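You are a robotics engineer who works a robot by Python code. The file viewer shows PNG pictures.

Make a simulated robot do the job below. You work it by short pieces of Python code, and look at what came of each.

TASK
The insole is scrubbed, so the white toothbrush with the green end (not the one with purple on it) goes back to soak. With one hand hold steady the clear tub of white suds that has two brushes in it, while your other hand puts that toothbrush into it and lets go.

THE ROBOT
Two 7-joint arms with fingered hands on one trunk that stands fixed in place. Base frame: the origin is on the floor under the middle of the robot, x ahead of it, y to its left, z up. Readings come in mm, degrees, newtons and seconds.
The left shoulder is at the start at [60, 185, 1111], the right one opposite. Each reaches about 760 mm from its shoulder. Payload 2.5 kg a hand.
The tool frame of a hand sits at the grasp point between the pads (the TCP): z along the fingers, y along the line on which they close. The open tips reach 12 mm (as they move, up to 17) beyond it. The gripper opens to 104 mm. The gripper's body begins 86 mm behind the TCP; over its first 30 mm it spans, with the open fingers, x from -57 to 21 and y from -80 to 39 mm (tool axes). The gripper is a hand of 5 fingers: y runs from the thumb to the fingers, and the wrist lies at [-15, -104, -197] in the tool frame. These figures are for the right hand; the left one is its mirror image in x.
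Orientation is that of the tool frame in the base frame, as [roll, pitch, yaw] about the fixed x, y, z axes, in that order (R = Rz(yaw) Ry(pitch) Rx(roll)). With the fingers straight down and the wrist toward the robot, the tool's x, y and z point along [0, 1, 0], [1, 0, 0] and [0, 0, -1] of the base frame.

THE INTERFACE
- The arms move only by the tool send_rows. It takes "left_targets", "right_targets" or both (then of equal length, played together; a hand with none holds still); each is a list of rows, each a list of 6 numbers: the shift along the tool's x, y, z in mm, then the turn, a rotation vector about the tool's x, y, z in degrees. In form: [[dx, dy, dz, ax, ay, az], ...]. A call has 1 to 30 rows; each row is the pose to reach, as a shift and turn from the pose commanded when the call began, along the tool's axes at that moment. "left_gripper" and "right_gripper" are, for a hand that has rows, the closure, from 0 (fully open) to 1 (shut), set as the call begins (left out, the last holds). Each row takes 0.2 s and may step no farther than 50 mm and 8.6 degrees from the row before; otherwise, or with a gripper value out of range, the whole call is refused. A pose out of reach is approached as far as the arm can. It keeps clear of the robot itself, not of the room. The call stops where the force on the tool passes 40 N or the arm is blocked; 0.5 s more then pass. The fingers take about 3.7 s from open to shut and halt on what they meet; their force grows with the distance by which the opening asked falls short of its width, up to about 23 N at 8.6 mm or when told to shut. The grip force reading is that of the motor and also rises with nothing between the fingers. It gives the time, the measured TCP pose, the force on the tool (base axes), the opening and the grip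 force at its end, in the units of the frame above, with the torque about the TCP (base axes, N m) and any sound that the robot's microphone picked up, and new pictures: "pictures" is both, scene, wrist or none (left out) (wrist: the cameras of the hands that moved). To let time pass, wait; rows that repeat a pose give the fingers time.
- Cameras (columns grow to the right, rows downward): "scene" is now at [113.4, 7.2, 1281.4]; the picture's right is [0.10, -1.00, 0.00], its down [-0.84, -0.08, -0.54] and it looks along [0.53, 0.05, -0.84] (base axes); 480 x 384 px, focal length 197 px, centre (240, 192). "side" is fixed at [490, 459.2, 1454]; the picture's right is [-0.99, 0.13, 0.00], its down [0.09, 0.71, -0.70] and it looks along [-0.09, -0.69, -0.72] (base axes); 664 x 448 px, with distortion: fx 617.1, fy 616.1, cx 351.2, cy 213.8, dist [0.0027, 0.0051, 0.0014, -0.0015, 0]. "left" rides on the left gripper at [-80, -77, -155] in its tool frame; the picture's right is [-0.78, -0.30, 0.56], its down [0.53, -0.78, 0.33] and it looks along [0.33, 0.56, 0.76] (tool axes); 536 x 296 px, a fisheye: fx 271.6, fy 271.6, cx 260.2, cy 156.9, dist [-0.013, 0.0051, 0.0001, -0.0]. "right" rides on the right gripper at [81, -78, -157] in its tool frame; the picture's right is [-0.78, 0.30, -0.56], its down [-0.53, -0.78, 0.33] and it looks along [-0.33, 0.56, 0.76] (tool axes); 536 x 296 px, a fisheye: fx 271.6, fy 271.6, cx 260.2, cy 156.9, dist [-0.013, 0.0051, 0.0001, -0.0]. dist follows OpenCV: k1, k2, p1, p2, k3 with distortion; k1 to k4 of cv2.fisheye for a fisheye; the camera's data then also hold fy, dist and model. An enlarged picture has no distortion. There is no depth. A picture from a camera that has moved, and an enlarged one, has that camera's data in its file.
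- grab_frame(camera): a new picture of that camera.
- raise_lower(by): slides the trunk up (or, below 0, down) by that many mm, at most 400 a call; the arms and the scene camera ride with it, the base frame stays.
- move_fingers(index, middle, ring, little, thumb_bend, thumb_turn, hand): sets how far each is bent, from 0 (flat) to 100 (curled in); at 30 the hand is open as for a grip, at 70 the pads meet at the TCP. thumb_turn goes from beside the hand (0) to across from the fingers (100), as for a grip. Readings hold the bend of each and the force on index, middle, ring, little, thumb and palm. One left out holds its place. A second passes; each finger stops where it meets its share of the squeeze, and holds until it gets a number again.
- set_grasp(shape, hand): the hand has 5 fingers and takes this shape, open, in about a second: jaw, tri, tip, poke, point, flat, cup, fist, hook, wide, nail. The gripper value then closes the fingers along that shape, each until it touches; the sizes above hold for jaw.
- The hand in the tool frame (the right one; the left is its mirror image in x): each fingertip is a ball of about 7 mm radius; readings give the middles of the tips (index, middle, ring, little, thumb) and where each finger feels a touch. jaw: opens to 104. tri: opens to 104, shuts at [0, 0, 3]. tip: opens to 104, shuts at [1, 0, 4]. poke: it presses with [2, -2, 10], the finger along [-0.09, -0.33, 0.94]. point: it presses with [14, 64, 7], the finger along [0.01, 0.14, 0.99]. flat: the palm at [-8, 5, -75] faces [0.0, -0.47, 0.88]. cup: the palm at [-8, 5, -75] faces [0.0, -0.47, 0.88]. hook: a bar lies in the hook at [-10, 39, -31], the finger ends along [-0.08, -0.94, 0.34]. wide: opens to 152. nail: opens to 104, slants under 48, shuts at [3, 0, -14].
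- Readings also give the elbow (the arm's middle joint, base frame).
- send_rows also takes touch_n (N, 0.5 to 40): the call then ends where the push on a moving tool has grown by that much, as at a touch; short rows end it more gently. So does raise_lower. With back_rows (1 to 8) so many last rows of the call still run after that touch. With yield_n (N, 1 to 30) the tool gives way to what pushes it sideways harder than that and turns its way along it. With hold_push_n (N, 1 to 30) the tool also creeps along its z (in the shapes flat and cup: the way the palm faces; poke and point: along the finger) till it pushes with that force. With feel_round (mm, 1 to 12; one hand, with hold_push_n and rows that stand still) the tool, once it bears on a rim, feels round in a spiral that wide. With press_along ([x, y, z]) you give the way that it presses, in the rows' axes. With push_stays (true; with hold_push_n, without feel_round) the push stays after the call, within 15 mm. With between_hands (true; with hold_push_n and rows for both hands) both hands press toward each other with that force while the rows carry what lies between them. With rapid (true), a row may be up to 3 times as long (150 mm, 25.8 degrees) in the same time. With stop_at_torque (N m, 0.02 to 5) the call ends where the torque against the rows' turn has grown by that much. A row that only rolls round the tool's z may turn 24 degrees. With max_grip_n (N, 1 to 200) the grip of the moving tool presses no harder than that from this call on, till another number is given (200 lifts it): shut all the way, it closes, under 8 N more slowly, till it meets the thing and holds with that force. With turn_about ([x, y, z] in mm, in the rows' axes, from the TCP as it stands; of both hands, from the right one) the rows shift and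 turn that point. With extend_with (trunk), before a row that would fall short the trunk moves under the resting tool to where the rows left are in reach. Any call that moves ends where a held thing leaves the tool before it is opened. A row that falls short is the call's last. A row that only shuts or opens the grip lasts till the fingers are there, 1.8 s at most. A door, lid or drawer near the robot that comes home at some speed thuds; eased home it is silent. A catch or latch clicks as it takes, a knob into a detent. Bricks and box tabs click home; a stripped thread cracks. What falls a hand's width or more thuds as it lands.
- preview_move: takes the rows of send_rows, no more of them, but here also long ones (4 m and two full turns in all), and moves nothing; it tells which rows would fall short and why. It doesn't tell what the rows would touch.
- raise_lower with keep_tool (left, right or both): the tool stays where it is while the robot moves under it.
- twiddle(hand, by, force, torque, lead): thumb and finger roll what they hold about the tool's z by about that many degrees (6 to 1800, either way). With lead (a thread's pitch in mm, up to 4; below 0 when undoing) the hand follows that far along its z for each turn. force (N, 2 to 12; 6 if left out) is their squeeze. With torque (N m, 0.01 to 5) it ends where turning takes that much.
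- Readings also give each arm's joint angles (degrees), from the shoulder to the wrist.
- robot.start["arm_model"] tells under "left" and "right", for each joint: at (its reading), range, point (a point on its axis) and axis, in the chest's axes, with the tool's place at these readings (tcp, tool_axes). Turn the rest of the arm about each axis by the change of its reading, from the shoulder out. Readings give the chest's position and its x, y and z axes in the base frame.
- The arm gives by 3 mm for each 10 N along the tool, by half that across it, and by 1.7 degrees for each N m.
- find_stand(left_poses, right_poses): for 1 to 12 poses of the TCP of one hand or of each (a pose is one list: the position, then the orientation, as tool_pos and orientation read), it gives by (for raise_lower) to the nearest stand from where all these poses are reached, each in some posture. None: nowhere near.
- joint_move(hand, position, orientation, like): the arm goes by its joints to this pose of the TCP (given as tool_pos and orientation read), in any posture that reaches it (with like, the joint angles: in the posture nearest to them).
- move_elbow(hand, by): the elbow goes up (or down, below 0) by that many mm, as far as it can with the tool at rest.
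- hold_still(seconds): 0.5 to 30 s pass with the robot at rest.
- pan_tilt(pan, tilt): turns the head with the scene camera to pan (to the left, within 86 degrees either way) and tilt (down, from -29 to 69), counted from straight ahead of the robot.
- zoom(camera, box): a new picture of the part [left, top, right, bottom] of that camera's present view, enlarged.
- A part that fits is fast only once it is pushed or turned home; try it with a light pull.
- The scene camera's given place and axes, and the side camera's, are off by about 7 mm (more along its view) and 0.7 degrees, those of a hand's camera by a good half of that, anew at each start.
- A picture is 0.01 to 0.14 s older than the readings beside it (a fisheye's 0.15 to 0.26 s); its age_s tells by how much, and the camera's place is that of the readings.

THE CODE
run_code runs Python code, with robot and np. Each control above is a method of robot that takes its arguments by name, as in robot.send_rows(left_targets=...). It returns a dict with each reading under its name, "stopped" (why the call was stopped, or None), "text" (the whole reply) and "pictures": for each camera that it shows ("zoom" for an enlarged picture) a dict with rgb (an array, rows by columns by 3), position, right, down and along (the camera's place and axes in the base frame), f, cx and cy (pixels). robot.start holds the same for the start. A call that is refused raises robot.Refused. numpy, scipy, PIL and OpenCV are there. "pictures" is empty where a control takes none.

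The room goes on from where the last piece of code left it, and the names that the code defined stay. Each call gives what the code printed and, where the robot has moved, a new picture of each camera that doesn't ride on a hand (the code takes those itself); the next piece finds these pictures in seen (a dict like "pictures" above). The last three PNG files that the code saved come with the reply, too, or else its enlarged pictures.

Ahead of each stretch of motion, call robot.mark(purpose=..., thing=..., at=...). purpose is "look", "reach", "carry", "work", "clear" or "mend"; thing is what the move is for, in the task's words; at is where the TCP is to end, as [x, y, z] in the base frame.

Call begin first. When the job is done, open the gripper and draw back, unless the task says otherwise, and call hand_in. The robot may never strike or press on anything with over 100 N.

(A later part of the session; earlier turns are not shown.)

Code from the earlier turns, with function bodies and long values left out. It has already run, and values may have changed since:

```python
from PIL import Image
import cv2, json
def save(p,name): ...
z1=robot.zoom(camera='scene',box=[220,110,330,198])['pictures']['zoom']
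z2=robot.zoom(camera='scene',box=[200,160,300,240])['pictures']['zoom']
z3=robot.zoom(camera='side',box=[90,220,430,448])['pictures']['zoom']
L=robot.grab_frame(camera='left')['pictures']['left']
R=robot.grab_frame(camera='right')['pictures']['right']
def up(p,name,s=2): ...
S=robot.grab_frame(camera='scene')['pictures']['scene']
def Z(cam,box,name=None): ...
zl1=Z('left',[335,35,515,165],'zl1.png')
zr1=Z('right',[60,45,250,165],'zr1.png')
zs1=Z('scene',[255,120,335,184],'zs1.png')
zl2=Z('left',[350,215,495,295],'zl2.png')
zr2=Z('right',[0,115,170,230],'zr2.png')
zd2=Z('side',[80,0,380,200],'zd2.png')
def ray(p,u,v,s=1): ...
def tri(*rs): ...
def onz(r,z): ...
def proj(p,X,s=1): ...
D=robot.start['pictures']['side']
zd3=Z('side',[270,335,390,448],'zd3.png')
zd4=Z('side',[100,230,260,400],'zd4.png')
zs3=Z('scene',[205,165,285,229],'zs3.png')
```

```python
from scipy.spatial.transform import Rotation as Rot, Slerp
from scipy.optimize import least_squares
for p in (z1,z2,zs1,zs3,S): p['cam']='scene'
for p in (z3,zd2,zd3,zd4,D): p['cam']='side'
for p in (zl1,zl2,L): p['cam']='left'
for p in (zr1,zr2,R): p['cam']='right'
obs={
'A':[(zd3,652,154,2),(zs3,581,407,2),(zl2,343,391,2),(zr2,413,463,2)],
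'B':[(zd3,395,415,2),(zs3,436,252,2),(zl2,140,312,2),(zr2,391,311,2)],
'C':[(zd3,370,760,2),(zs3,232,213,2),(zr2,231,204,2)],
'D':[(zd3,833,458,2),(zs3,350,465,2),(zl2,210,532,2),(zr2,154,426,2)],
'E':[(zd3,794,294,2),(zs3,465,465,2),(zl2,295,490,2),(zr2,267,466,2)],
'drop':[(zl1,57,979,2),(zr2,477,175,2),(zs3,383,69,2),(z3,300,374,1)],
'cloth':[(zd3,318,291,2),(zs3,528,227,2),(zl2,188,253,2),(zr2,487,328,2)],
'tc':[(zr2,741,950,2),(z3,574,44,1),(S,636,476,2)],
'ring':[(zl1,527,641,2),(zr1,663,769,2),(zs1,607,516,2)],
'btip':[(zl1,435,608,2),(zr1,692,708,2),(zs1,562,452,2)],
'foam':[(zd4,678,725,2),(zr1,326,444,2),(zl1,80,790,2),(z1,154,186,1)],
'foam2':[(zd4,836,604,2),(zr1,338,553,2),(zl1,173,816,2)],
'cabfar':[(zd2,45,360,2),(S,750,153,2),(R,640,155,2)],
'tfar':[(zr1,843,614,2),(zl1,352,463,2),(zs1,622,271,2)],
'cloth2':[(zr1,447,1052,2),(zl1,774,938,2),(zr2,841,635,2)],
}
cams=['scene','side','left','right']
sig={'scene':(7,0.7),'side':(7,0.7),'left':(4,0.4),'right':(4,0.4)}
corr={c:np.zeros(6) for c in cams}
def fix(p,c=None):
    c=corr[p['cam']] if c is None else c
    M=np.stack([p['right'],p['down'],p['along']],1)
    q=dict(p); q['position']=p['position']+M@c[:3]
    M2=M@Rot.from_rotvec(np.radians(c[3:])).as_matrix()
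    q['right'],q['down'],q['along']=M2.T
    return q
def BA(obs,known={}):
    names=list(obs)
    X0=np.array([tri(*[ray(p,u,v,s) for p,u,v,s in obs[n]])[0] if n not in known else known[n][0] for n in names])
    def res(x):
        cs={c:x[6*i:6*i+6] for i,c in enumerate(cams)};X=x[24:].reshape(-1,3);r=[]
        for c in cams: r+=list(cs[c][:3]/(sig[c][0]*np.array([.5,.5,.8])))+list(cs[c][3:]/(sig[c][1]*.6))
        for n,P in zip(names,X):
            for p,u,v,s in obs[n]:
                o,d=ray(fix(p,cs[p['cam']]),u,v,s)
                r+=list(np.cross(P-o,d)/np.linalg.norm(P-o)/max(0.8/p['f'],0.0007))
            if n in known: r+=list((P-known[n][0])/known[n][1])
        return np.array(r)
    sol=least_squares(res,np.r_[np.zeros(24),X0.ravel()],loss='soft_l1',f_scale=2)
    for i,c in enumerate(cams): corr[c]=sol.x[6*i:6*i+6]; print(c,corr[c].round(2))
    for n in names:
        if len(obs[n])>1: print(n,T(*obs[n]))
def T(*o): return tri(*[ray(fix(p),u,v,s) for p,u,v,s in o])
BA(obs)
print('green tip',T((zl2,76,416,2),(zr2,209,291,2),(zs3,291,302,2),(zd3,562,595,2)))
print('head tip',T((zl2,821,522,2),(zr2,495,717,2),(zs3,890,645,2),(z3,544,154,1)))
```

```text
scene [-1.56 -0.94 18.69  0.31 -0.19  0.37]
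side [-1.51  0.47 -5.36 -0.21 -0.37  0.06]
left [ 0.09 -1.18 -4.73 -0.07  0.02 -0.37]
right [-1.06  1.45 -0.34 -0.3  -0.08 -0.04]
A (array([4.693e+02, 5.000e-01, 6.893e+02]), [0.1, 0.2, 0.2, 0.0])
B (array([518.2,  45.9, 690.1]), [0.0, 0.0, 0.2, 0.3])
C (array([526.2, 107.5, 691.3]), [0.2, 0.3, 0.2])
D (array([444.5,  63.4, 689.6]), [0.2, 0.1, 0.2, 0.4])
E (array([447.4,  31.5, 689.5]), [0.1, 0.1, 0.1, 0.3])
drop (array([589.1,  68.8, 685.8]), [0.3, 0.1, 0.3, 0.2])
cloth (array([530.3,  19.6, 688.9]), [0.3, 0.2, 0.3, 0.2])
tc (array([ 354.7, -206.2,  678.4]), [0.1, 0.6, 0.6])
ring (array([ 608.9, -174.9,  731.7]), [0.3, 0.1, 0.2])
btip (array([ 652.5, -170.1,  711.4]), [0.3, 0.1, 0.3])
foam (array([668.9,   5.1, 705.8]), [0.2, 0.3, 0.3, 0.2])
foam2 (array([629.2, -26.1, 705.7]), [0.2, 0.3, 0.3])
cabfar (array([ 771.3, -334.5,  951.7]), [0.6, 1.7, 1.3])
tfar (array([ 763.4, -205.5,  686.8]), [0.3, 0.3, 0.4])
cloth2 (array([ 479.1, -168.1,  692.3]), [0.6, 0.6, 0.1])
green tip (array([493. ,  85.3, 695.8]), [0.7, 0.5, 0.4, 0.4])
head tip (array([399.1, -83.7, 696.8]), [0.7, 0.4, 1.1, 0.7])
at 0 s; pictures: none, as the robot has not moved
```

```python
st=robot.start
def Rm(o): return Rot.from_euler('xyz',o,degrees=True).as_matrix()
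def tips(st,h): return np.array(st[h+'_tool_pos'])+np.array(st[h+'_fingertips'])@Rm(st[h+'_orientation']).T
def Z(cam,box,name=None):
    z=robot.zoom(camera=cam,box=box)['pictures']['zoom']; z['cam']=cam
    if name: up(z,name,2)
    return z
def draw(p,pts=[],lines=[],s=2,rad=None):
    im=cv2.resize(np.asarray(p['rgb']).astype(np.uint8),None,fx=s,fy=s,interpolation=cv2.INTER_CUBIC).copy();q=fix(p)
    for P in pts:
        u=proj(q,P,s)[0]; r=3 if rad is None else int(rad*s*p['f']/((P-q['position'])@q['along']))
        cv2.circle(im,(int(u[0]),int(u[1])),abs(r),(255,0,0),1,cv2.LINE_AA)
    for l in lines:
        cv2.polylines(im,[np.round(proj(q,l,s)).astype(np.int32)],False,(255,0,0),1,cv2.LINE_AA)
    return im
fa=Z('side',[170,210,350,330]);fb=Z('side',[225,0,365,90]);fc=Z('scene',[370,75,460,150]);fd=Z('scene',[190,75,270,140])
fl=Z('left',[190,110,320,296]);fr=Z('right',[210,110,340,296])
Image.fromarray(np.vstack([draw(fa,tips(st,'left'),rad=7),draw(fb,tips(st,'right'),rad=7)])).save('a.png')
Image.fromarray(np.hstack([draw(fc,tips(st,'right'),rad=7),draw(fd,tips(st,'left'),rad=7)])).save('b.png')
Image.fromarray(np.hstack([draw(fl,tips(st,'left'),rad=7),draw(fr,tips(st,'right'),rad=7)])).save('c.png')
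```

```text
at 0 s; pictures: a.png, b.png
```

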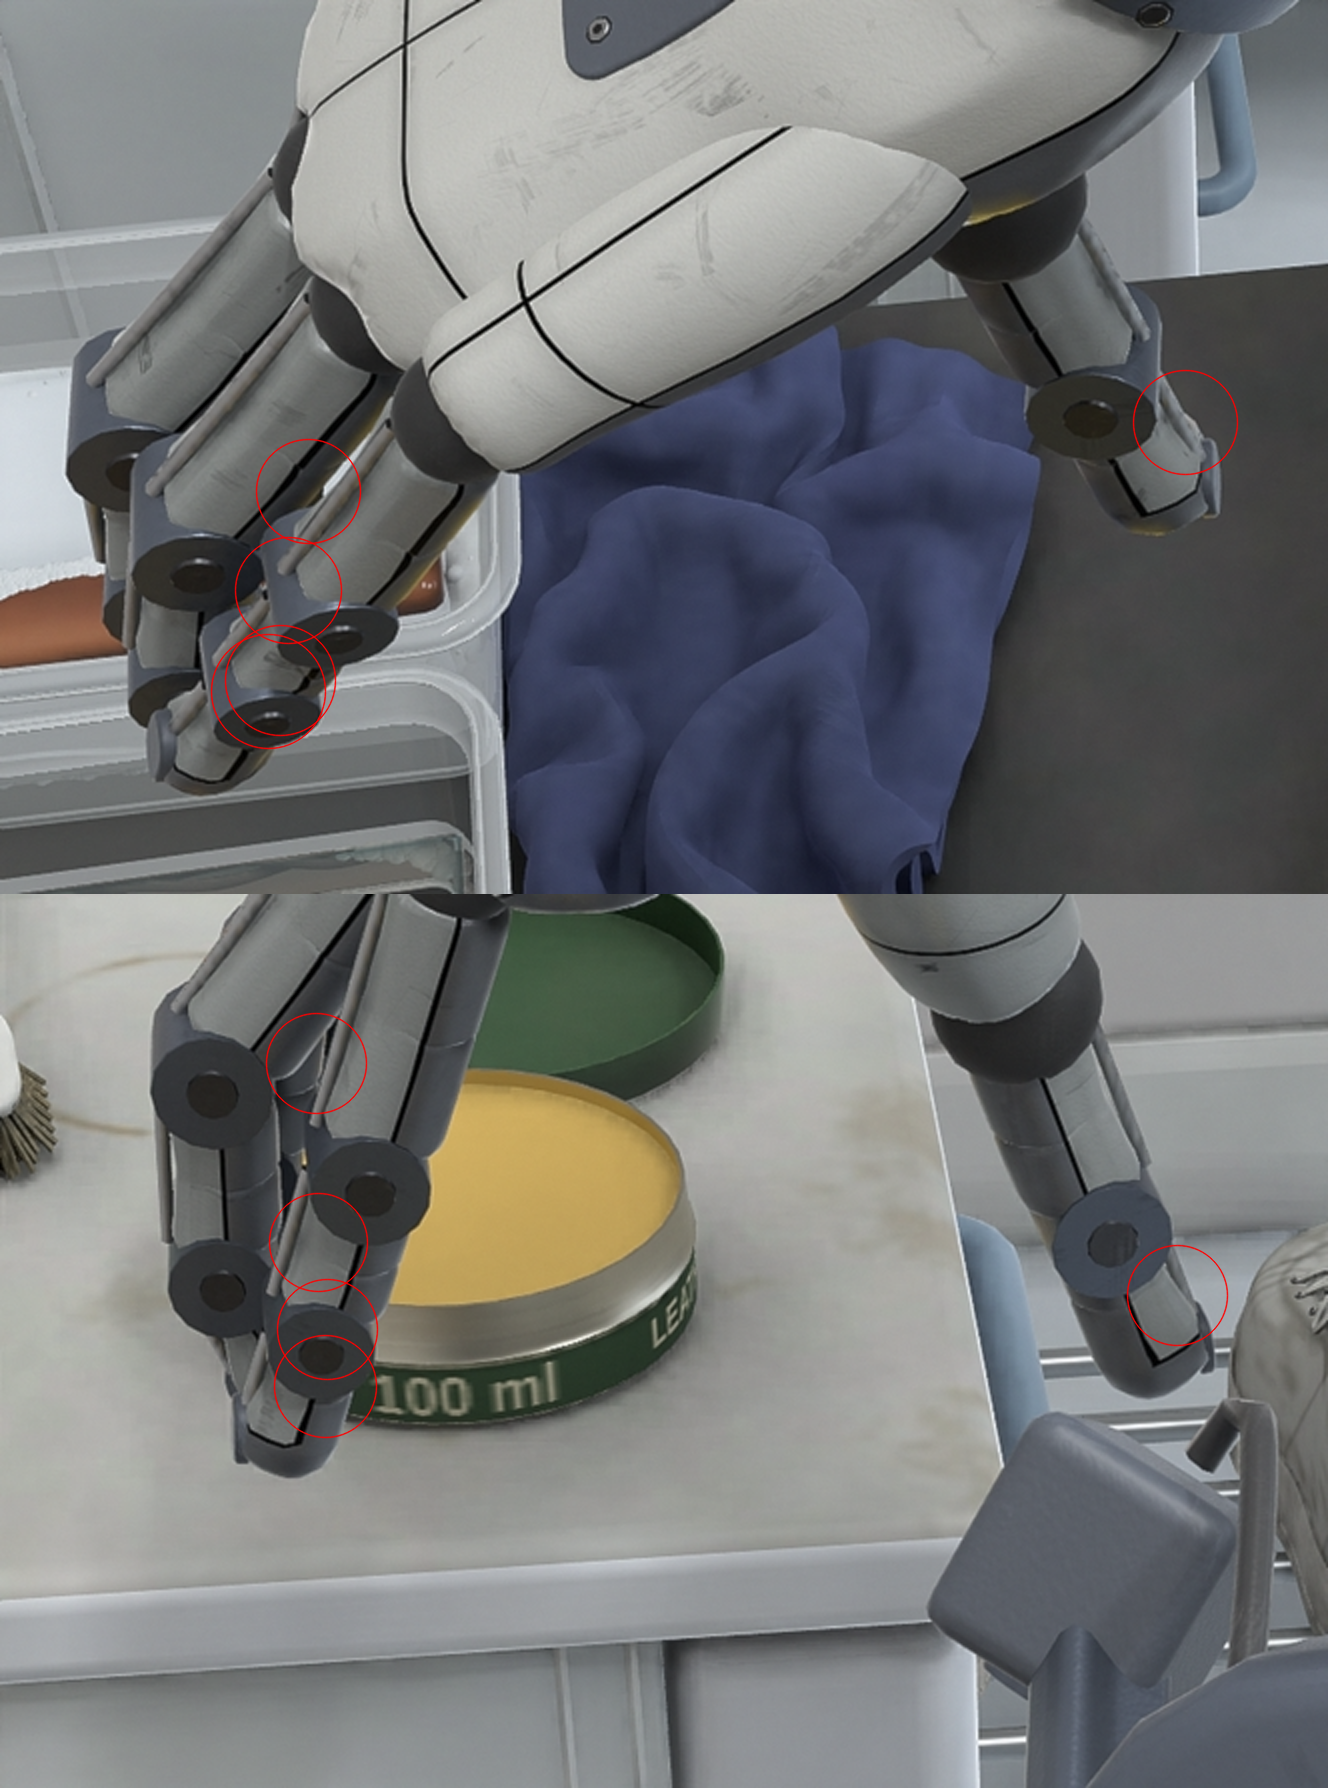

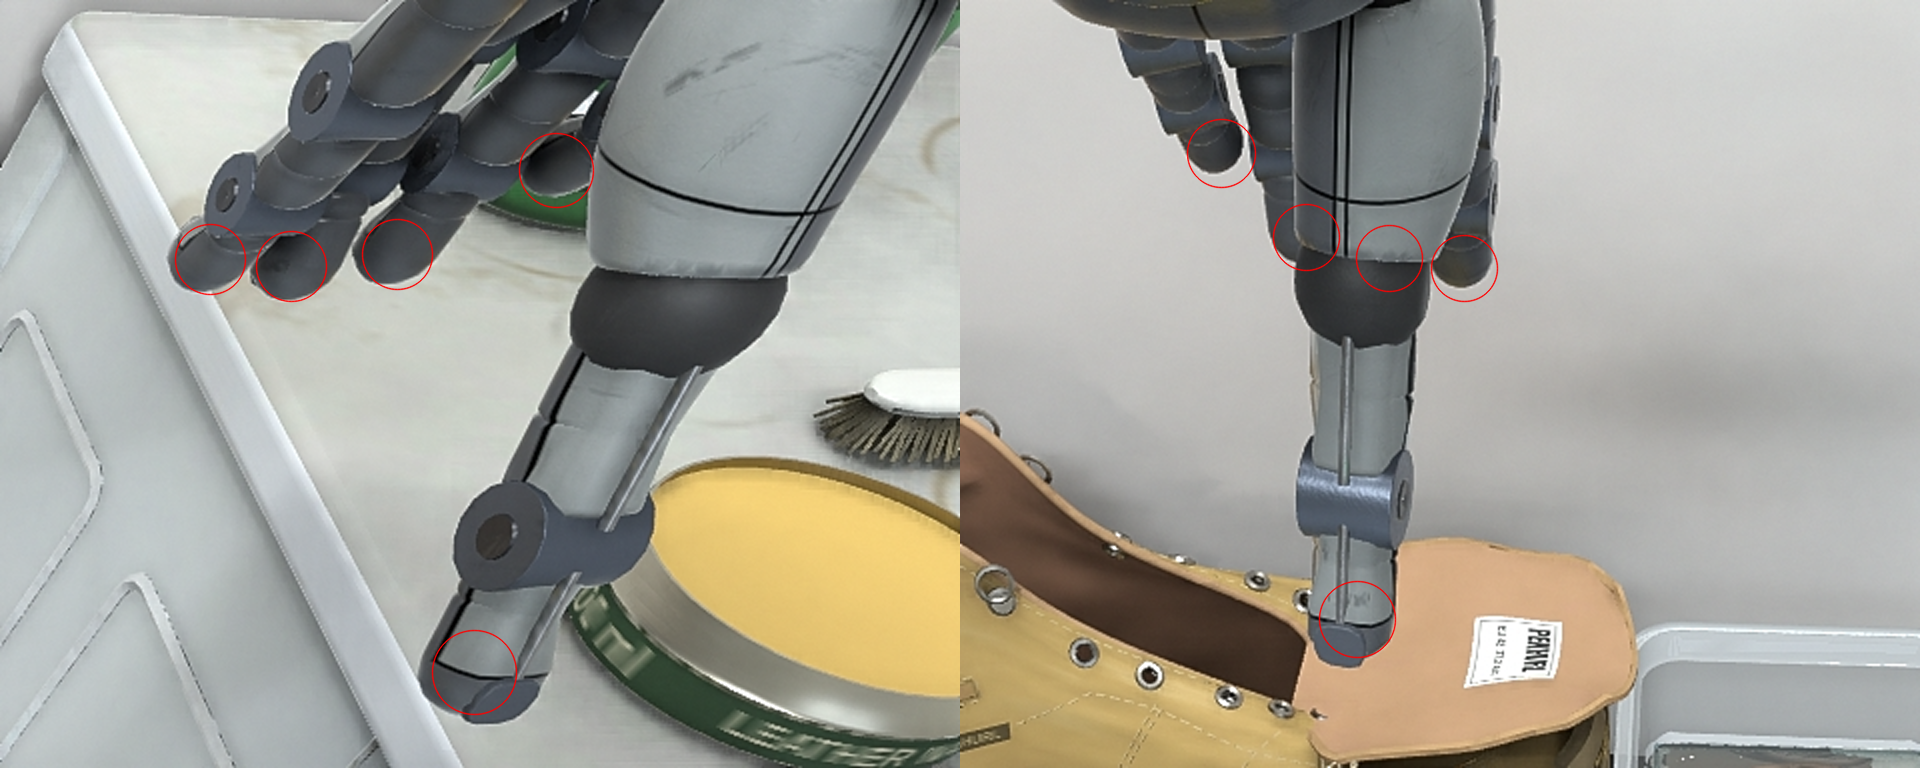

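```python
tl,tr=tips(st,'left'),tips(st,'right')
obs.update({'lt':[(fa,1160,482,2),(fd,390,615,2)],'ll':[(fa,215,748,2),(fd,256,146,2)],'li':[(fd,501,257,2)],
 'rt':[(fb,1152,451,2),(fc,475,668,2)],'ri':[(fb,290,538,2),(fc,203,256,2)],'rr':[(fc,390,250,2)]})
known={'lt':(tl[4],1),'ll':(tl[3],1),'li':(tl[0],1),'rt':(tr[4],1),'ri':(tr[0],1),'rr':(tr[2],1)}
BA(obs,known)
print('green tip',T((zl2,76,416,2),(zr2,209,291,2),(zs3,291,302,2),(zd3,562,595,2)))
print('head tip',T((zl2,821,522,2),(zr2,495,717,2),(zs3,890,645,2),(z3,544,154,1)))
def sdf(P,c):
    cx,cy,a,b,r,th=c
    q=(P[:2]-[cx,cy])@np.array([[np.cos(th),-np.sin(th)],[np.sin(th),np.cos(th)]])
    d=np.abs(q)-[a-r,b-r]
    return np.linalg.norm(np.maximum(d,0))+min(max(d),0)-r
def rr(c,z,off=0):
    cx,cy,a,b,r,th=c;a+=off;b+=off;r=max(r+off,1);pts=[]
    for k,(sx,sy) in enumerate([(1,1),(-1,1),(-1,-1),(1,-1)]):
        for t in np.linspace(0,np.pi/2,8)+k*np.pi/2: pts.append([sx*(a-r)+r*np.cos(t),sy*(b-r)+r*np.sin(t)])
    pts.append(pts[0]);pts=np.array(pts)@np.array([[np.cos(th),np.sin(th)],[-np.sin(th),np.cos(th)]])+[cx,cy]
    return np.c_[pts,np.full(len(pts),z)]
def onz(r,z):
    o,d=r; return (o+d*(z-o[2])/d[2])
rim=[(zl1,u,v,2) for u,v in [(322,415),(121,560),(604,622),(335,790),(450,495),(220,472),(470,724),(220,692)]]+\
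    [(zr1,u,v,2) for u,v in [(648,400),(852,552),(423,650),(680,809),(760,467),(785,680),(540,750),(530,513)]]+\
    [(zs1,u,v,2) for u,v in [(450,119),(267,160),(690,500),(480,537),(664,320),(273,450),(285,125),(625,143),(675,535),(292,517)]]
def fitrim(rim,x0):
    f=lambda x:[sdf(onz(ray(fix(p),u,v,s),x[6]),x[:6]) for p,u,v,s in rim]
    so=least_squares(f,x0,loss='soft_l1');print(so.x.round(3),np.round(so.fun,1));return so.x
tub=fitrim(rim,[680,-130,90,62,18,0,755])
Image.fromarray(np.hstack([draw(zl1,lines=[rr(tub[:6],tub[6]),rr(tub[:6],tub[6],-7)]),draw(zr1,lines=[rr(tub[:6],tub[6]),rr(tub[:6],tub[6],-7)])])).save('a.png')
Image.fromarray(draw(zd4,lines=[rr(tub[:6],tub[6]),rr(tub[:6],tub[6],-7)])).save('b.png')
```

```text
scene [-2.84  1.71 20.87  0.56  0.1   0.34]
side [-0.73 -3.38  0.44  0.06 -0.09 -0.22]
left [  0.69   0.17 -11.32  -0.22   0.12  -0.34]
right [-1.43  2.41 -5.78 -0.44 -0.12 -0.13]
A (array([462.5,  -1.6, 701.9]), [0.2, 0.1, 0.2, 0.1])
B (array([510.5,  43. , 702.2]), [0.0, 0.1, 0.2, 0.2])
C (array([518.5, 103.4, 703. ]), [0.0, 0.2, 0.2])
D (array([438.1,  60.2, 702.1]), [0.1, 0.1, 0.2, 0.3])
E (array([440.9,  28.8, 702. ]), [0.0, 0.1, 0.2, 0.2])
drop (array([580.2,  65.5, 697.6]), [0.2, 0.2, 0.0, 0.1])
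cloth (array([522.4,  17.2, 701.1]), [0.2, 0.1, 0.3, 0.1])
tc (array([ 349.9, -203.7,  693.3]), [0.8, 1.4, 2.1])
ring (array([ 600.1, -173.7,  742.3]), [0.1, 0.1, 0.1])
btip (array([ 642.7, -169. ,  722.7]), [0.2, 0.2, 0.2])
foam (array([658.9,   3. , 716.9]), [0.1, 0.4, 0.3, 0.2])
foam2 (array([619.8, -27.7, 717.2]), [0.1, 0.3, 0.3])
cabfar (array([ 761.8, -331.3,  957.8]), [0.4, 1.2, 1.5])
tfar (array([ 751. , -203.7,  699.2]), [0.2, 0.1, 0.1])
cloth2 (array([ 472.2, -167.1,  704.7]), [0.5, 0.6, 0.1])
lt (array([465.3,  81.2, 983.9]), [0.2, 0.2])
ll (array([ 582.6,  123.4, 1003.5]), [0.2, 0.2])
rt (array([ 404.4, -259.8, 1029.8]), [0.2, 0.2])
ri (array([ 522.9, -253.2, 1028.9]), [0.0, 0.0])
green tip (array([485.8,  81.7, 707.7]), [0.7, 0.4, 0.2, 0.4])
head tip (array([393.5, -84. , 710. ]), [0.4, 0.1, 0.1, 0.3])
[ 664.938 -134.083   88.86    59.048   21.517   -0.     754.492] [-0.3 -0.6 -0.6  1.8 -0.5  0.  -0.6  1.4 -0.1 -1.1 -1.9  0.1 -0.9  1.5
  1.5 -1.3  1.2  0.1  0.2 -1.7  0.1 -0.3  0.2  2.1 -0.1  2.1]
at 0 s; pictures: b.png
```

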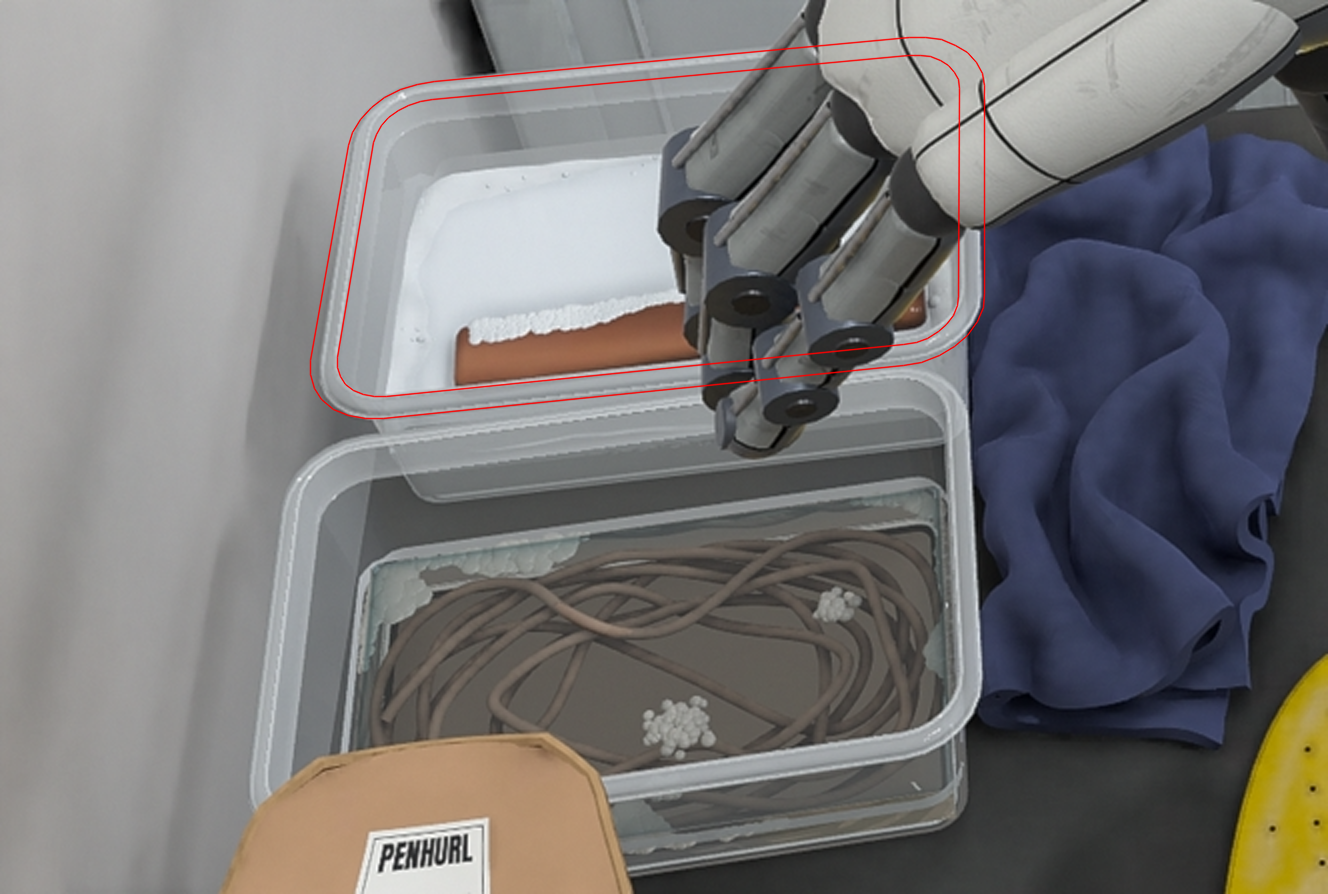

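```python
for u,v in [(632,960),(700,997)]: print('floor/skirting',onz(ray(fix(zr1),u,v,2),0).round(0))
for u,v in [(655,920),(740,965)]: print('skirting top',[onz(ray(fix(zr1),u,v,2),z).round(0) for z in (60,80,100)])
tl1=Z('left',[375,55,460,140]);tr1=Z('right',[115,65,195,150])
up(tl1,'a.png');up(tr1,'b.png')
def top(p,z,xr,yr,k=4):
    xs=np.arange(xr[1],xr[0],-1/k);ys=np.arange(yr[1],yr[0],-1/k)
    Y,X=np.meshgrid(ys,xs);P=np.stack([X.ravel(),Y.ravel(),np.full(X.size,z)],1)
    u=proj(fix(p),P).astype(np.float32)-0.25
    im=cv2.remap(np.asarray(p['rgb']).astype(np.uint8),u[:,0].reshape(X.shape),u[:,1].reshape(X.shape),cv2.INTER_CUBIC)
    for x in range(int(np.ceil(xr[0]/20)*20),xr[1],20):
        cv2.putText(im,str(x),(0,int((xr[1]-x)*k)+4),0,.4,(255,0,0))
        for y in range(int(np.ceil(yr[0]/20)*20),yr[1],20):
            cv2.circle(im,(int((yr[1]-y)*k),int((xr[1]-x)*k)),1,(255,0,0),-1)
    for y in range(int(np.ceil(yr[0]/20)*20),yr[1],20): cv2.putText(im,str(y),(int((yr[1]-y)*k)-15,12),0,.4,(255,0,0))
    return im
Image.fromarray(np.hstack([top(p,725,(560,780),(-205,-65),3.5) for p in (zl1,zr1,zs1)])).save('c.png')
```

```text
floor/skirting [ 758. -251.    0.]
floor/skirting [ 757. -329.    0.]
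skirting top [array([ 785., -246.,   60.]), array([ 778., -245.,   80.]), array([ 771., -243.,  100.])]
skirting top [array([ 787., -340.,   60.]), array([ 780., -337.,   80.]), array([ 772., -334.,  100.])]
at 0 s; pictures: a.png, b.png, c.png
```

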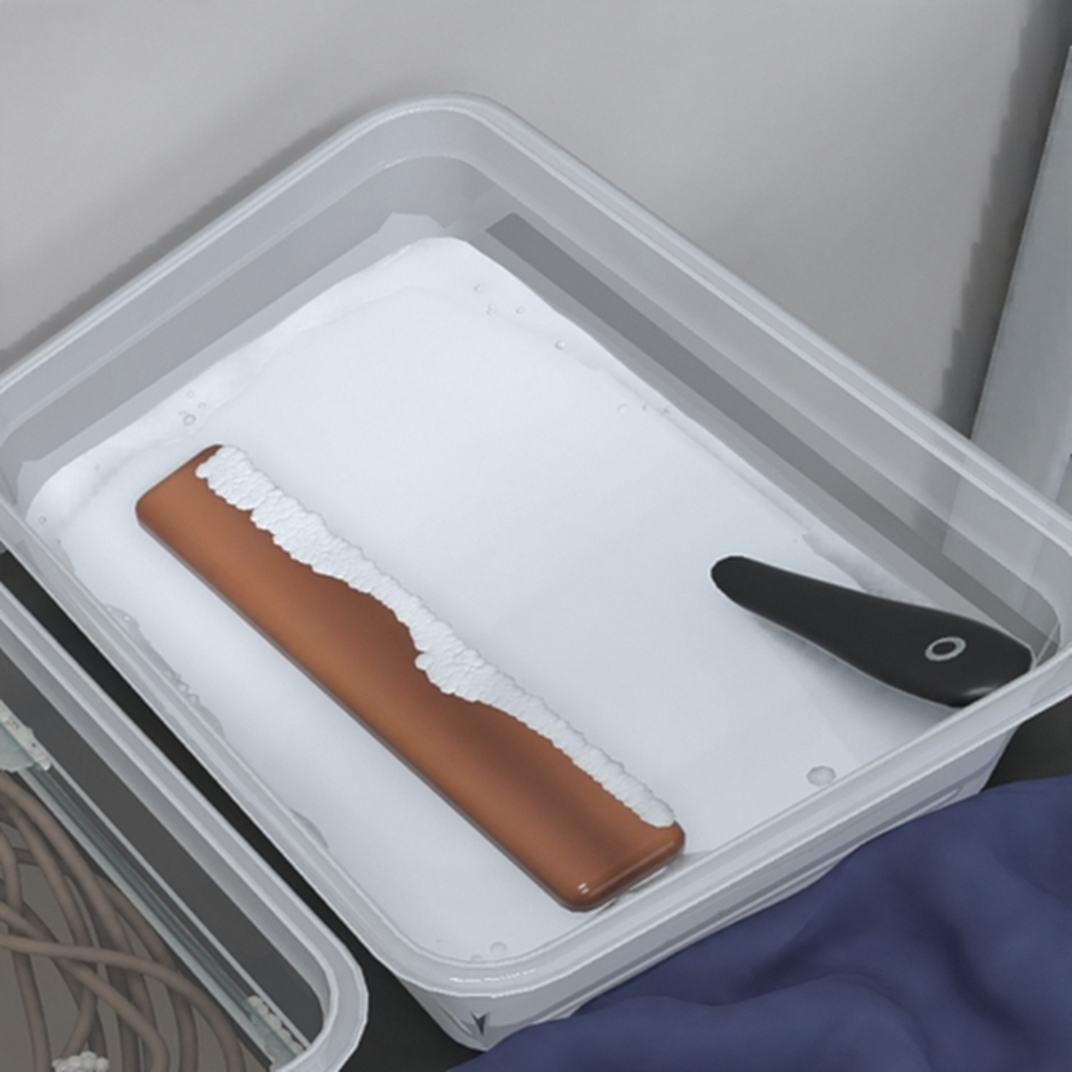

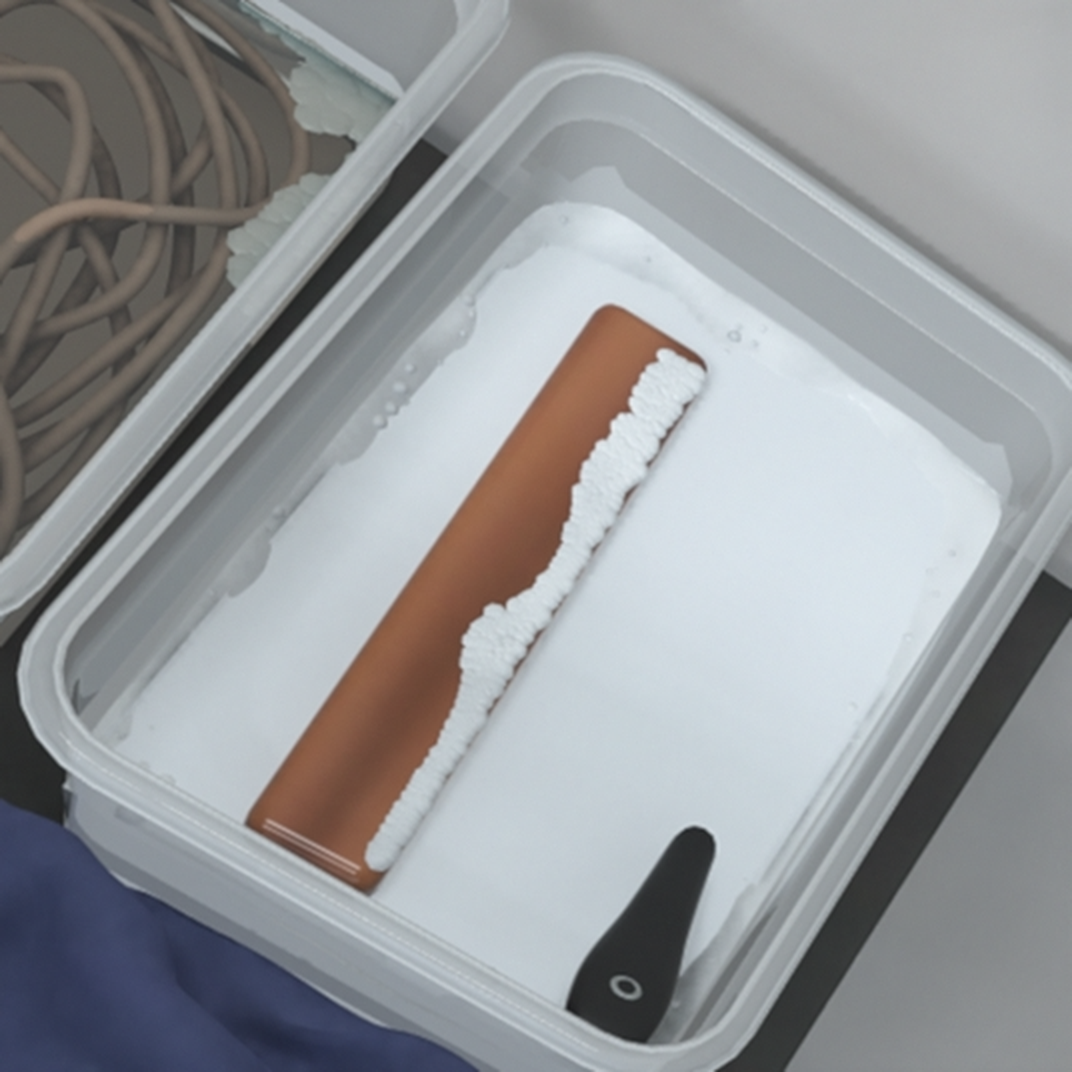

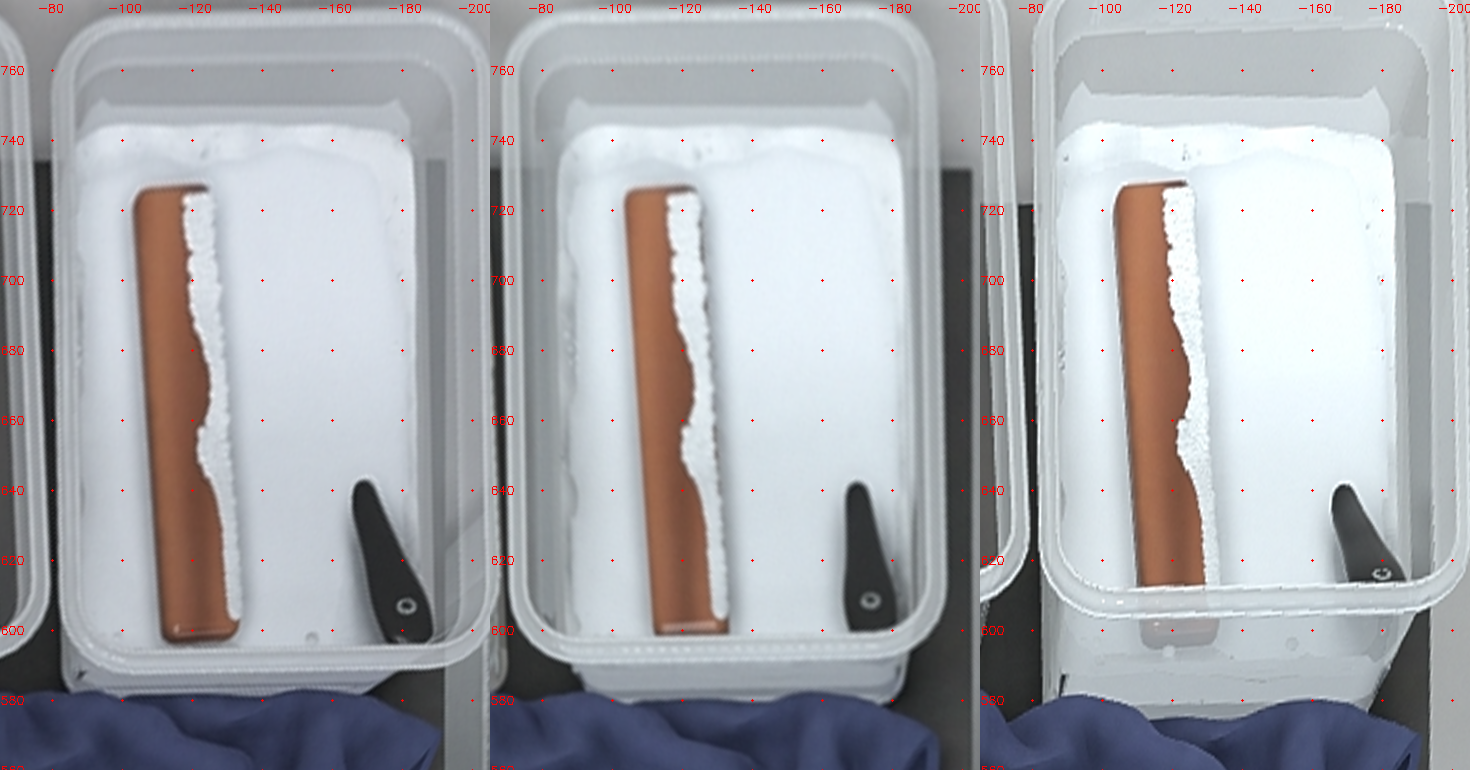

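```python
rim2=[(zr1,u,v,2) for u,v in [(72,440),(365,200),(617,375),(395,629),(230,551),(500,275),(220,308),(520,506)]]+\
 [(zl1,u,v,2) for u,v in [(83,572),(291,785),(85,923),(190,873),(200,676)]]+[(zd4,u,v,2) for u,v in [(982,680),(968,420),(800,778),(265,640),(305,465)]]+\
 [(zs1,u,v,2) for u,v in [(100,96),(270,465),(100,508),(232,117),(253,500)]]
tub2=fitrim(rim2,[662,-15,88,58,20,0,756])
rim+= [(zd4,u,v,2) for u,v in [(600,66),(338,240),(320,375),(500,408),(981,280),(372,105),(345,412)]]
tub=fitrim(rim,tub)
Rr=Rm(st['right_orientation']);pr=np.array(st['right_tool_pos'])
for n,o in {'iDIP':[(fb,321,461,2),(fc,226,193,2)],'iPIP':[(fb,370,300,2),(fc,315,92,2)],'tIP':[(fb,1112,344,2),(fc,495,538,2)],'tMCP':[(fb,1025,96,2),(fc,680,300,2)]}.items():
    X,e=T(*o);print(n,((X-pr)@Rr).round(1),e)
print('label',T((zr1,203,171,2),(zd4,490,818,2)),T((zr1,253,139,2),(zd4,368,832,2)))
print('bubble',T((tl1,559,345,2),(tr1,908,637,2)),T((tl1,189,419,2),(tr1,734,336,2)))
print('cab near',T((S,838,335,2),(zd2,1110,293,2)), onz(ray(fix(zd2),1080,296,2),958),onz(ray(fix(zd2),100,360,2),958))
Image.fromarray(np.vstack([np.hstack([top(p,709,(380,520),(-100,110),3.5) for p in ps]) for ps in ((zl2,zr2),(zs3,z3))])).save('a.png')
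Image.fromarray(np.hstack([top(p,757,(540,680),(-205,-30),3.5) for p in (zl1,zr1,zs1)])).save('b.png')
```

```text
[ 6.66789e+02 -1.28950e+01  8.80980e+01  5.83960e+01  1.95560e+01
  4.70000e-02  7.54283e+02] [-0.4  0.5 -0.5  0.2 -1.7  0.1 -0.7  0.3 -0.4 -0.7 -0.   1.6 -0.1 -0.2
  0.1  0.8 -1.8  0.   1.  -0.1  0.1  0.6  0.7]
[ 6.64449e+02 -1.33914e+02  8.81800e+01  5.90110e+01  2.06680e+01
  1.00000e-03  7.55040e+02] [-0.2 -0.6 -0.8  1.8 -0.5  0.8 -0.2  1.4 -0.2 -0.8 -2.2  0.1 -0.2  1.7
  1.9 -1.6  1.7  0.   0.1 -1.   0.1 -0.3  0.2  2.1 -0.   2.2 -0.5 -0.9
 -1.7  0.8 -0.7  0.6 -0.2]
iDIP [ 13.   53.5 -12.5] [0.2, 0.2]
iPIP [ 15.   44.6 -36.4] [0.0, 0.0]
tIP [  8.2 -53.1 -18.9] [0.4, 0.4]
tMCP [  3.1 -42.5 -53.1] [0.1, 0.1]
label (array([684. ,  64.7, 787.6]), [0.7, 0.7]) (array([710.2,  65. , 787.3]), [0.2, 0.2])
bubble (array([ 702.1, -179.7,  723.3]), [0.2, 0.2]) (array([ 736.5, -123.9,  724.1]), [0.2, 0.2])
cab near (array([ 418.3, -331.5,  952.7]), [2.5, 2.5]) [ 429.39220185 -327.20462289  958.        ] [ 744.64855247 -329.07506237  958.        ]
at 0 s; pictures: a.png, b.png
```

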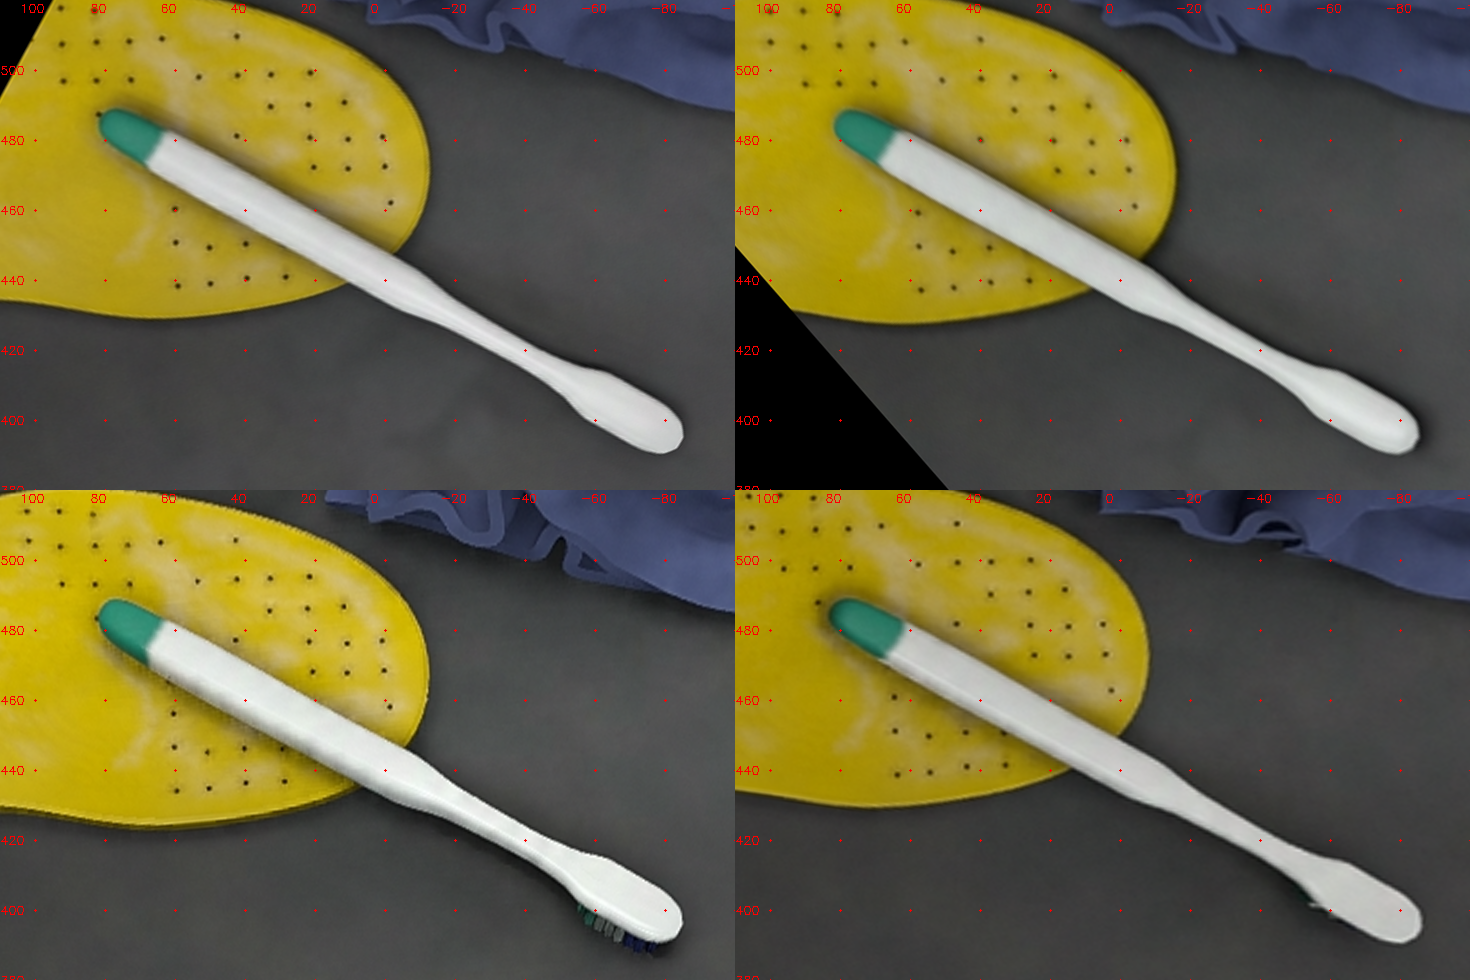

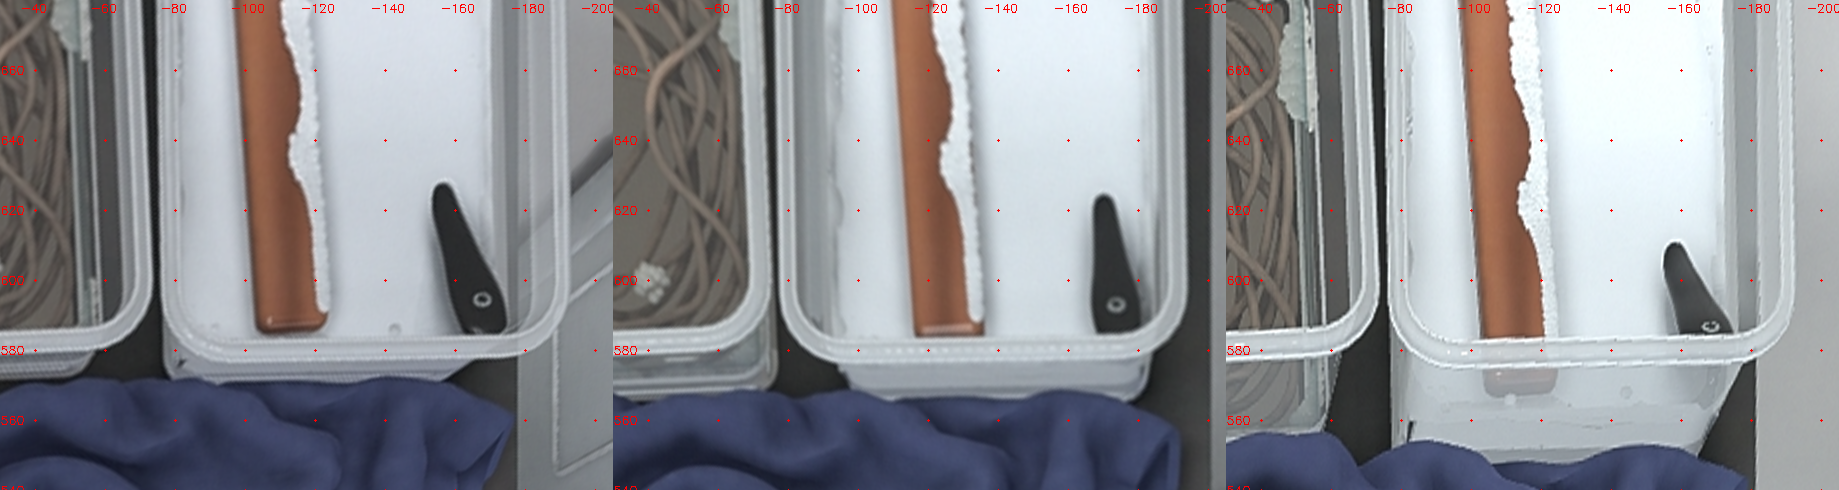

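```python
def ori(h,lean=0,tilt=0):
    h=np.radians(h);y=np.array([np.cos(h),np.sin(h),0]);z=np.array([0,0,-1.]);R0=np.stack([np.cross(y,z),y,z],1)
    return R0@Rot.from_rotvec([-np.radians(tilt),0,0]).as_matrix()@Rot.from_rotvec([0,-np.radians(lean),0]).as_matrix()
def rpy(Rx): return Rot.from_matrix(Rx).as_euler('xyz',degrees=True)
cmd={h:(np.array(st[h+'_tool_pos'],float),Rm(st[h+'_orientation'])) for h in('left','right')}
def rows(base,poses):
    p0,R0=base
    return [list(map(float,np.r_[R0.T@(p-p0),Rot.from_matrix(R0.T@Rx).as_rotvec(degrees=True)])) for p,Rx in poses]
from scipy.interpolate import CubicSpline, PchipInterpolator
def path(keys,n,ease=True):
    P=np.array([k[0] for k in keys],float);Rs=Rot.from_matrix(np.array([k[1] for k in keys]))
    d=np.maximum(np.linalg.norm(np.diff(P,axis=0),axis=1)/50,np.degrees((Rs[:-1].inv()*Rs[1:]).magnitude())/8.6)+1e-6
    t=np.r_[0,np.cumsum(d)]/d.sum()
    s=np.arange(1,n+1)/n
    if ease: s=0.5*s+0.5*(1-np.cos(np.pi*s))/2
    s=np.clip(s,0,t[-1])
    return list(zip(PchipInterpolator(t,P)(s),Slerp(t,Rs)(s).as_matrix()))
def handS(h,p,Rx,w=14):
    o=w/104
    S_=[(4,8+51*o,4,7),(8,18+35*o,-12,8),(11,28+17*o,-35,10),(10,15,-75,13),(-10,32,-42,10),(-28,30,-42,10),(-46,25,-50,10),(-10,18,-82,13),(-28,15,-80,13),(-46,8,-80,12),
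        (-10,8,-25,9),(-28,8,-25,9),(-44,8,-35,9),(0,-8-51*o,3,8),(0,-22-31*o,-16,10),(2,-32-10*o,-50,13),(2,-45,-85,19),(-15,-20,-100,38),(-15,-50,-125,36),(-15,-75,-160,36),(-15,-104,-197,50),(84,-84,-165,28),(45,-82,-165,15)]
    S_=np.array(S_,float)
    if h=='left': S_[:,0]*=-1
    return np.c_[p+S_[:,:3]@Rx.T,S_[:,3]]
def wristp(h,p,Rx): return p+Rx@np.array([15 if h=='left' else -15,-104,-197.])
def armS(h,p,Rx,zs,eref):
    sh=np.array([60,185 if h=='left' else -185,zs],float);w=wristp(h,p,Rx);d=np.linalg.norm(w-sh);u=(w-sh)/d
    a=(270.8**2-260.8**2+d*d)/(2*d);r=np.sqrt(max(270.8**2-a*a,0));c=sh+a*u;v=eref-c;v-=u*(v@u);e=c+r*v/np.linalg.norm(v)
    pts=[np.r_[e+(w-e)*t,45-8*t] for t in np.linspace(0,1,8)]+[np.r_[sh+(e-sh)*t,48] for t in np.linspace(.3,1,6)]
    return np.array(pts),d,e
def gap(A,B):
    d=np.linalg.norm(A[:,None,:3]-B[None,:,:3],axis=2)-A[:,None,3]-B[None,:,3];i=np.unravel_index(d.argmin(),d.shape);return round(d.min()),int(i[0]),int(i[1])
def boxgap(A,lo,hi): return round((np.linalg.norm(np.maximum(np.maximum(np.array(lo)-A[:,:3],A[:,:3]-np.array(hi)),0),axis=1)-A[:,3]).min())
CAB=([412,-900,0],[770,-328,960])
G=np.array([485.8,81.7,707.7]);H=np.array([393.5,-84,710.]);ub=(H-G)/np.linalg.norm(H-G);hb=np.degrees(np.arctan2(ub[1],ub[0]));print(hb,np.linalg.norm(H-G))
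PRE=33
Rp=ori(hb+90,PRE);gp=G+ub*72;Pp=gp-Rp@np.array([1,0,6])
Rl=ori(-32,0,25);Pl=np.array([584,-88,747.])
eL=np.array(st['left_elbow']);eR=np.array(st['right_elbow'])
for zs in (1110,1040,1020,1000):
    print('zs',zs)
    for name,(p,Rx),(pl,Rl_) in [('pick',(Pp,Rp),cmd['left']),('place16',(np.array([616,-160,756.]),ori(86,PRE-17)),(Pl,Rl)),('place23',(np.array([616,-160,762.]),ori(86,PRE-10)),(Pl,Rl))]:
        a,d,e=armS('right',p,Rx,zs,eR+[0,0,zs-1110]);b,dl,el=armS('left',pl,Rl_,zs,eL+[0,0,zs-1110])
        A=np.r_[handS('right',p,Rx,25),a];B=np.r_[handS('left',pl,Rl_,104 if name=='pick' else 4),b]
        print(name,'reach',round(d),round(dl),'gap',gap(A,B),'cab',boxgap(A,*CAB),wristp('right',p,Rx).round())
print(robot.find_stand(left_poses=[list(map(float,np.r_[Pl,rpy(Rl)]))],right_poses=[list(map(float,np.r_[Pp,rpy(Rp)])),list(map(float,np.r_[616,-160,756,rpy(ori(86,PRE-17))]))])['text'])
keys=[cmd['right'],(np.array([455,-170,900.]),ori(-10,8)),(np.array([452,-30,830.]),ori(-24,26)),(Pp+[0,0,95],Rp),(Pp,Rp),(Pp+[0,0,80],Rp),(np.array([500,-100,830.]),ori(30,25)),(np.array([600,-160,830.]),ori(86,20)),(np.array([616,-160,756.]),ori(86,16))]
print(robot.preview_move(right_targets=rows(cmd['right'],keys[1:]))['text'])
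```

```text
-119.11915277871717 189.68676812049912
zs 1110
pick reach 534 379 gap (76, 20, 13) cab 308 [407. 154. 888.]
place16 reach 539 475 gap (6, 2, 2) cab 17 [ 569. -261.  950.]
place23 reach 517 475 gap (4, 2, 2) cab 19 [ 546. -259.  949.]
zs 1040
pick reach 509 399 gap (48, 20, 36) cab 239 [407. 154. 888.]
place16 reach 522 445 gap (6, 2, 2) cab 17 [ 569. -261.  950.]
place23 reach 500 445 gap (4, 2, 2) cab 1 [ 546. -259.  949.]
zs 1020
pick reach 503 406 gap (38, 20, 36) cab 231 [407. 154. 888.]
place16 reach 519 438 gap (6, 2, 2) cab 15 [ 569. -261.  950.]
place23 reach 496 438 gap (4, 2, 2) cab -3 [ 546. -259.  949.]
zs 1000
pick reach 498 415 gap (31, 20, 36) cab 225 [407. 154. 888.]
place16 reach 517 433 gap (6, 2, 2) cab 12 [ 569. -261.  950.]
place23 reach 494 433 gap (4, 2, 2) cab -6 [ 546. -259.  949.]
by: None
right hand would fall short: row 4, 5, 7, 8 (row 4: the arm would meet the robot's body; short by 67.0 mm and 0.0 degrees; the last pose is in reach with the trunk moved by -50.0 mm; with extend_with the robot looks for a place from which the rows are in reach)
right fingertips at the last pose, as now bent (base frame): [[616.0, -101.0, 751.0], [632.0, -101.0, 755.0], [648.0, -102.0, 763.0], [657.0, -104.0, 786.0], [613.0, -218.0, 754.0]]
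at 0 s; pictures: scene, side
```

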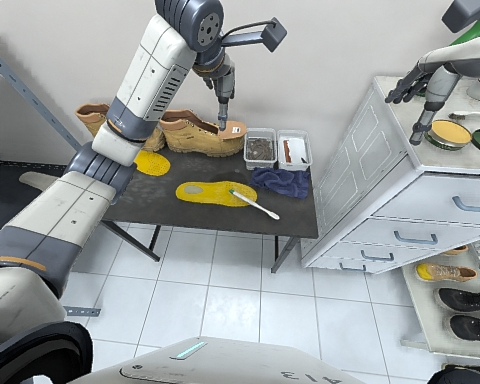

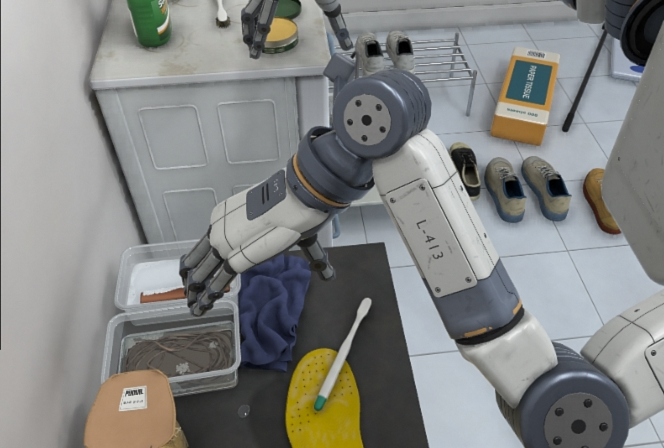

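```python
def P6(p,Rx): return list(map(float,np.r_[p,rpy(Rx)]))
def fs(l=None,r=None):
    kw={}
    if l: kw['left_poses']=[P6(*x) for x in l]
    if r: kw['right_poses']=[P6(*x) for x in r]
    return robot.find_stand(**kw)['text']
print('left hold',fs(l=[(Pl,Rl)]))
for s_ in (55,72,90):
    for pre in (0,10,20,27,33):
        Rx=ori(hb+90,pre);print('pick',s_,pre,fs(r=[(G+ub*s_-Rx@[1,0,6],Rx)]))
for x in (600,616,635):
    for Ln in (5,12,18,25):
        print('place',x,Ln,fs(r=[(np.array([x,-160,758.]),ori(86,Ln))]))
```

```text
left hold by: -200.0
pick 55 0 by: -100.0
pick 55 10 by: -100.0
pick 55 20 by: -100.0
pick 55 27 by: -100.0
pick 55 33 by: None
pick 72 0 by: 0.0
pick 72 10 by: -100.0
pick 72 20 by: -100.0
pick 72 27 by: -100.0
pick 72 33 by: -100.0
pick 90 0 by: 0.0
pick 90 10 by: -100.0
pick 90 20 by: -100.0
pick 90 27 by: -100.0
pick 90 33 by: -100.0
place 600 5 by: None
place 600 12 by: None
place 600 18 by: -100.0
place 600 25 by: -100.0
place 616 5 by: None
place 616 12 by: None
place 616 18 by: None
place 616 25 by: -100.0
place 635 5 by: None
place 635 12 by: None
place 635 18 by: None
place 635 25 by: -200.0
at 0 s; pictures: scene, side
```

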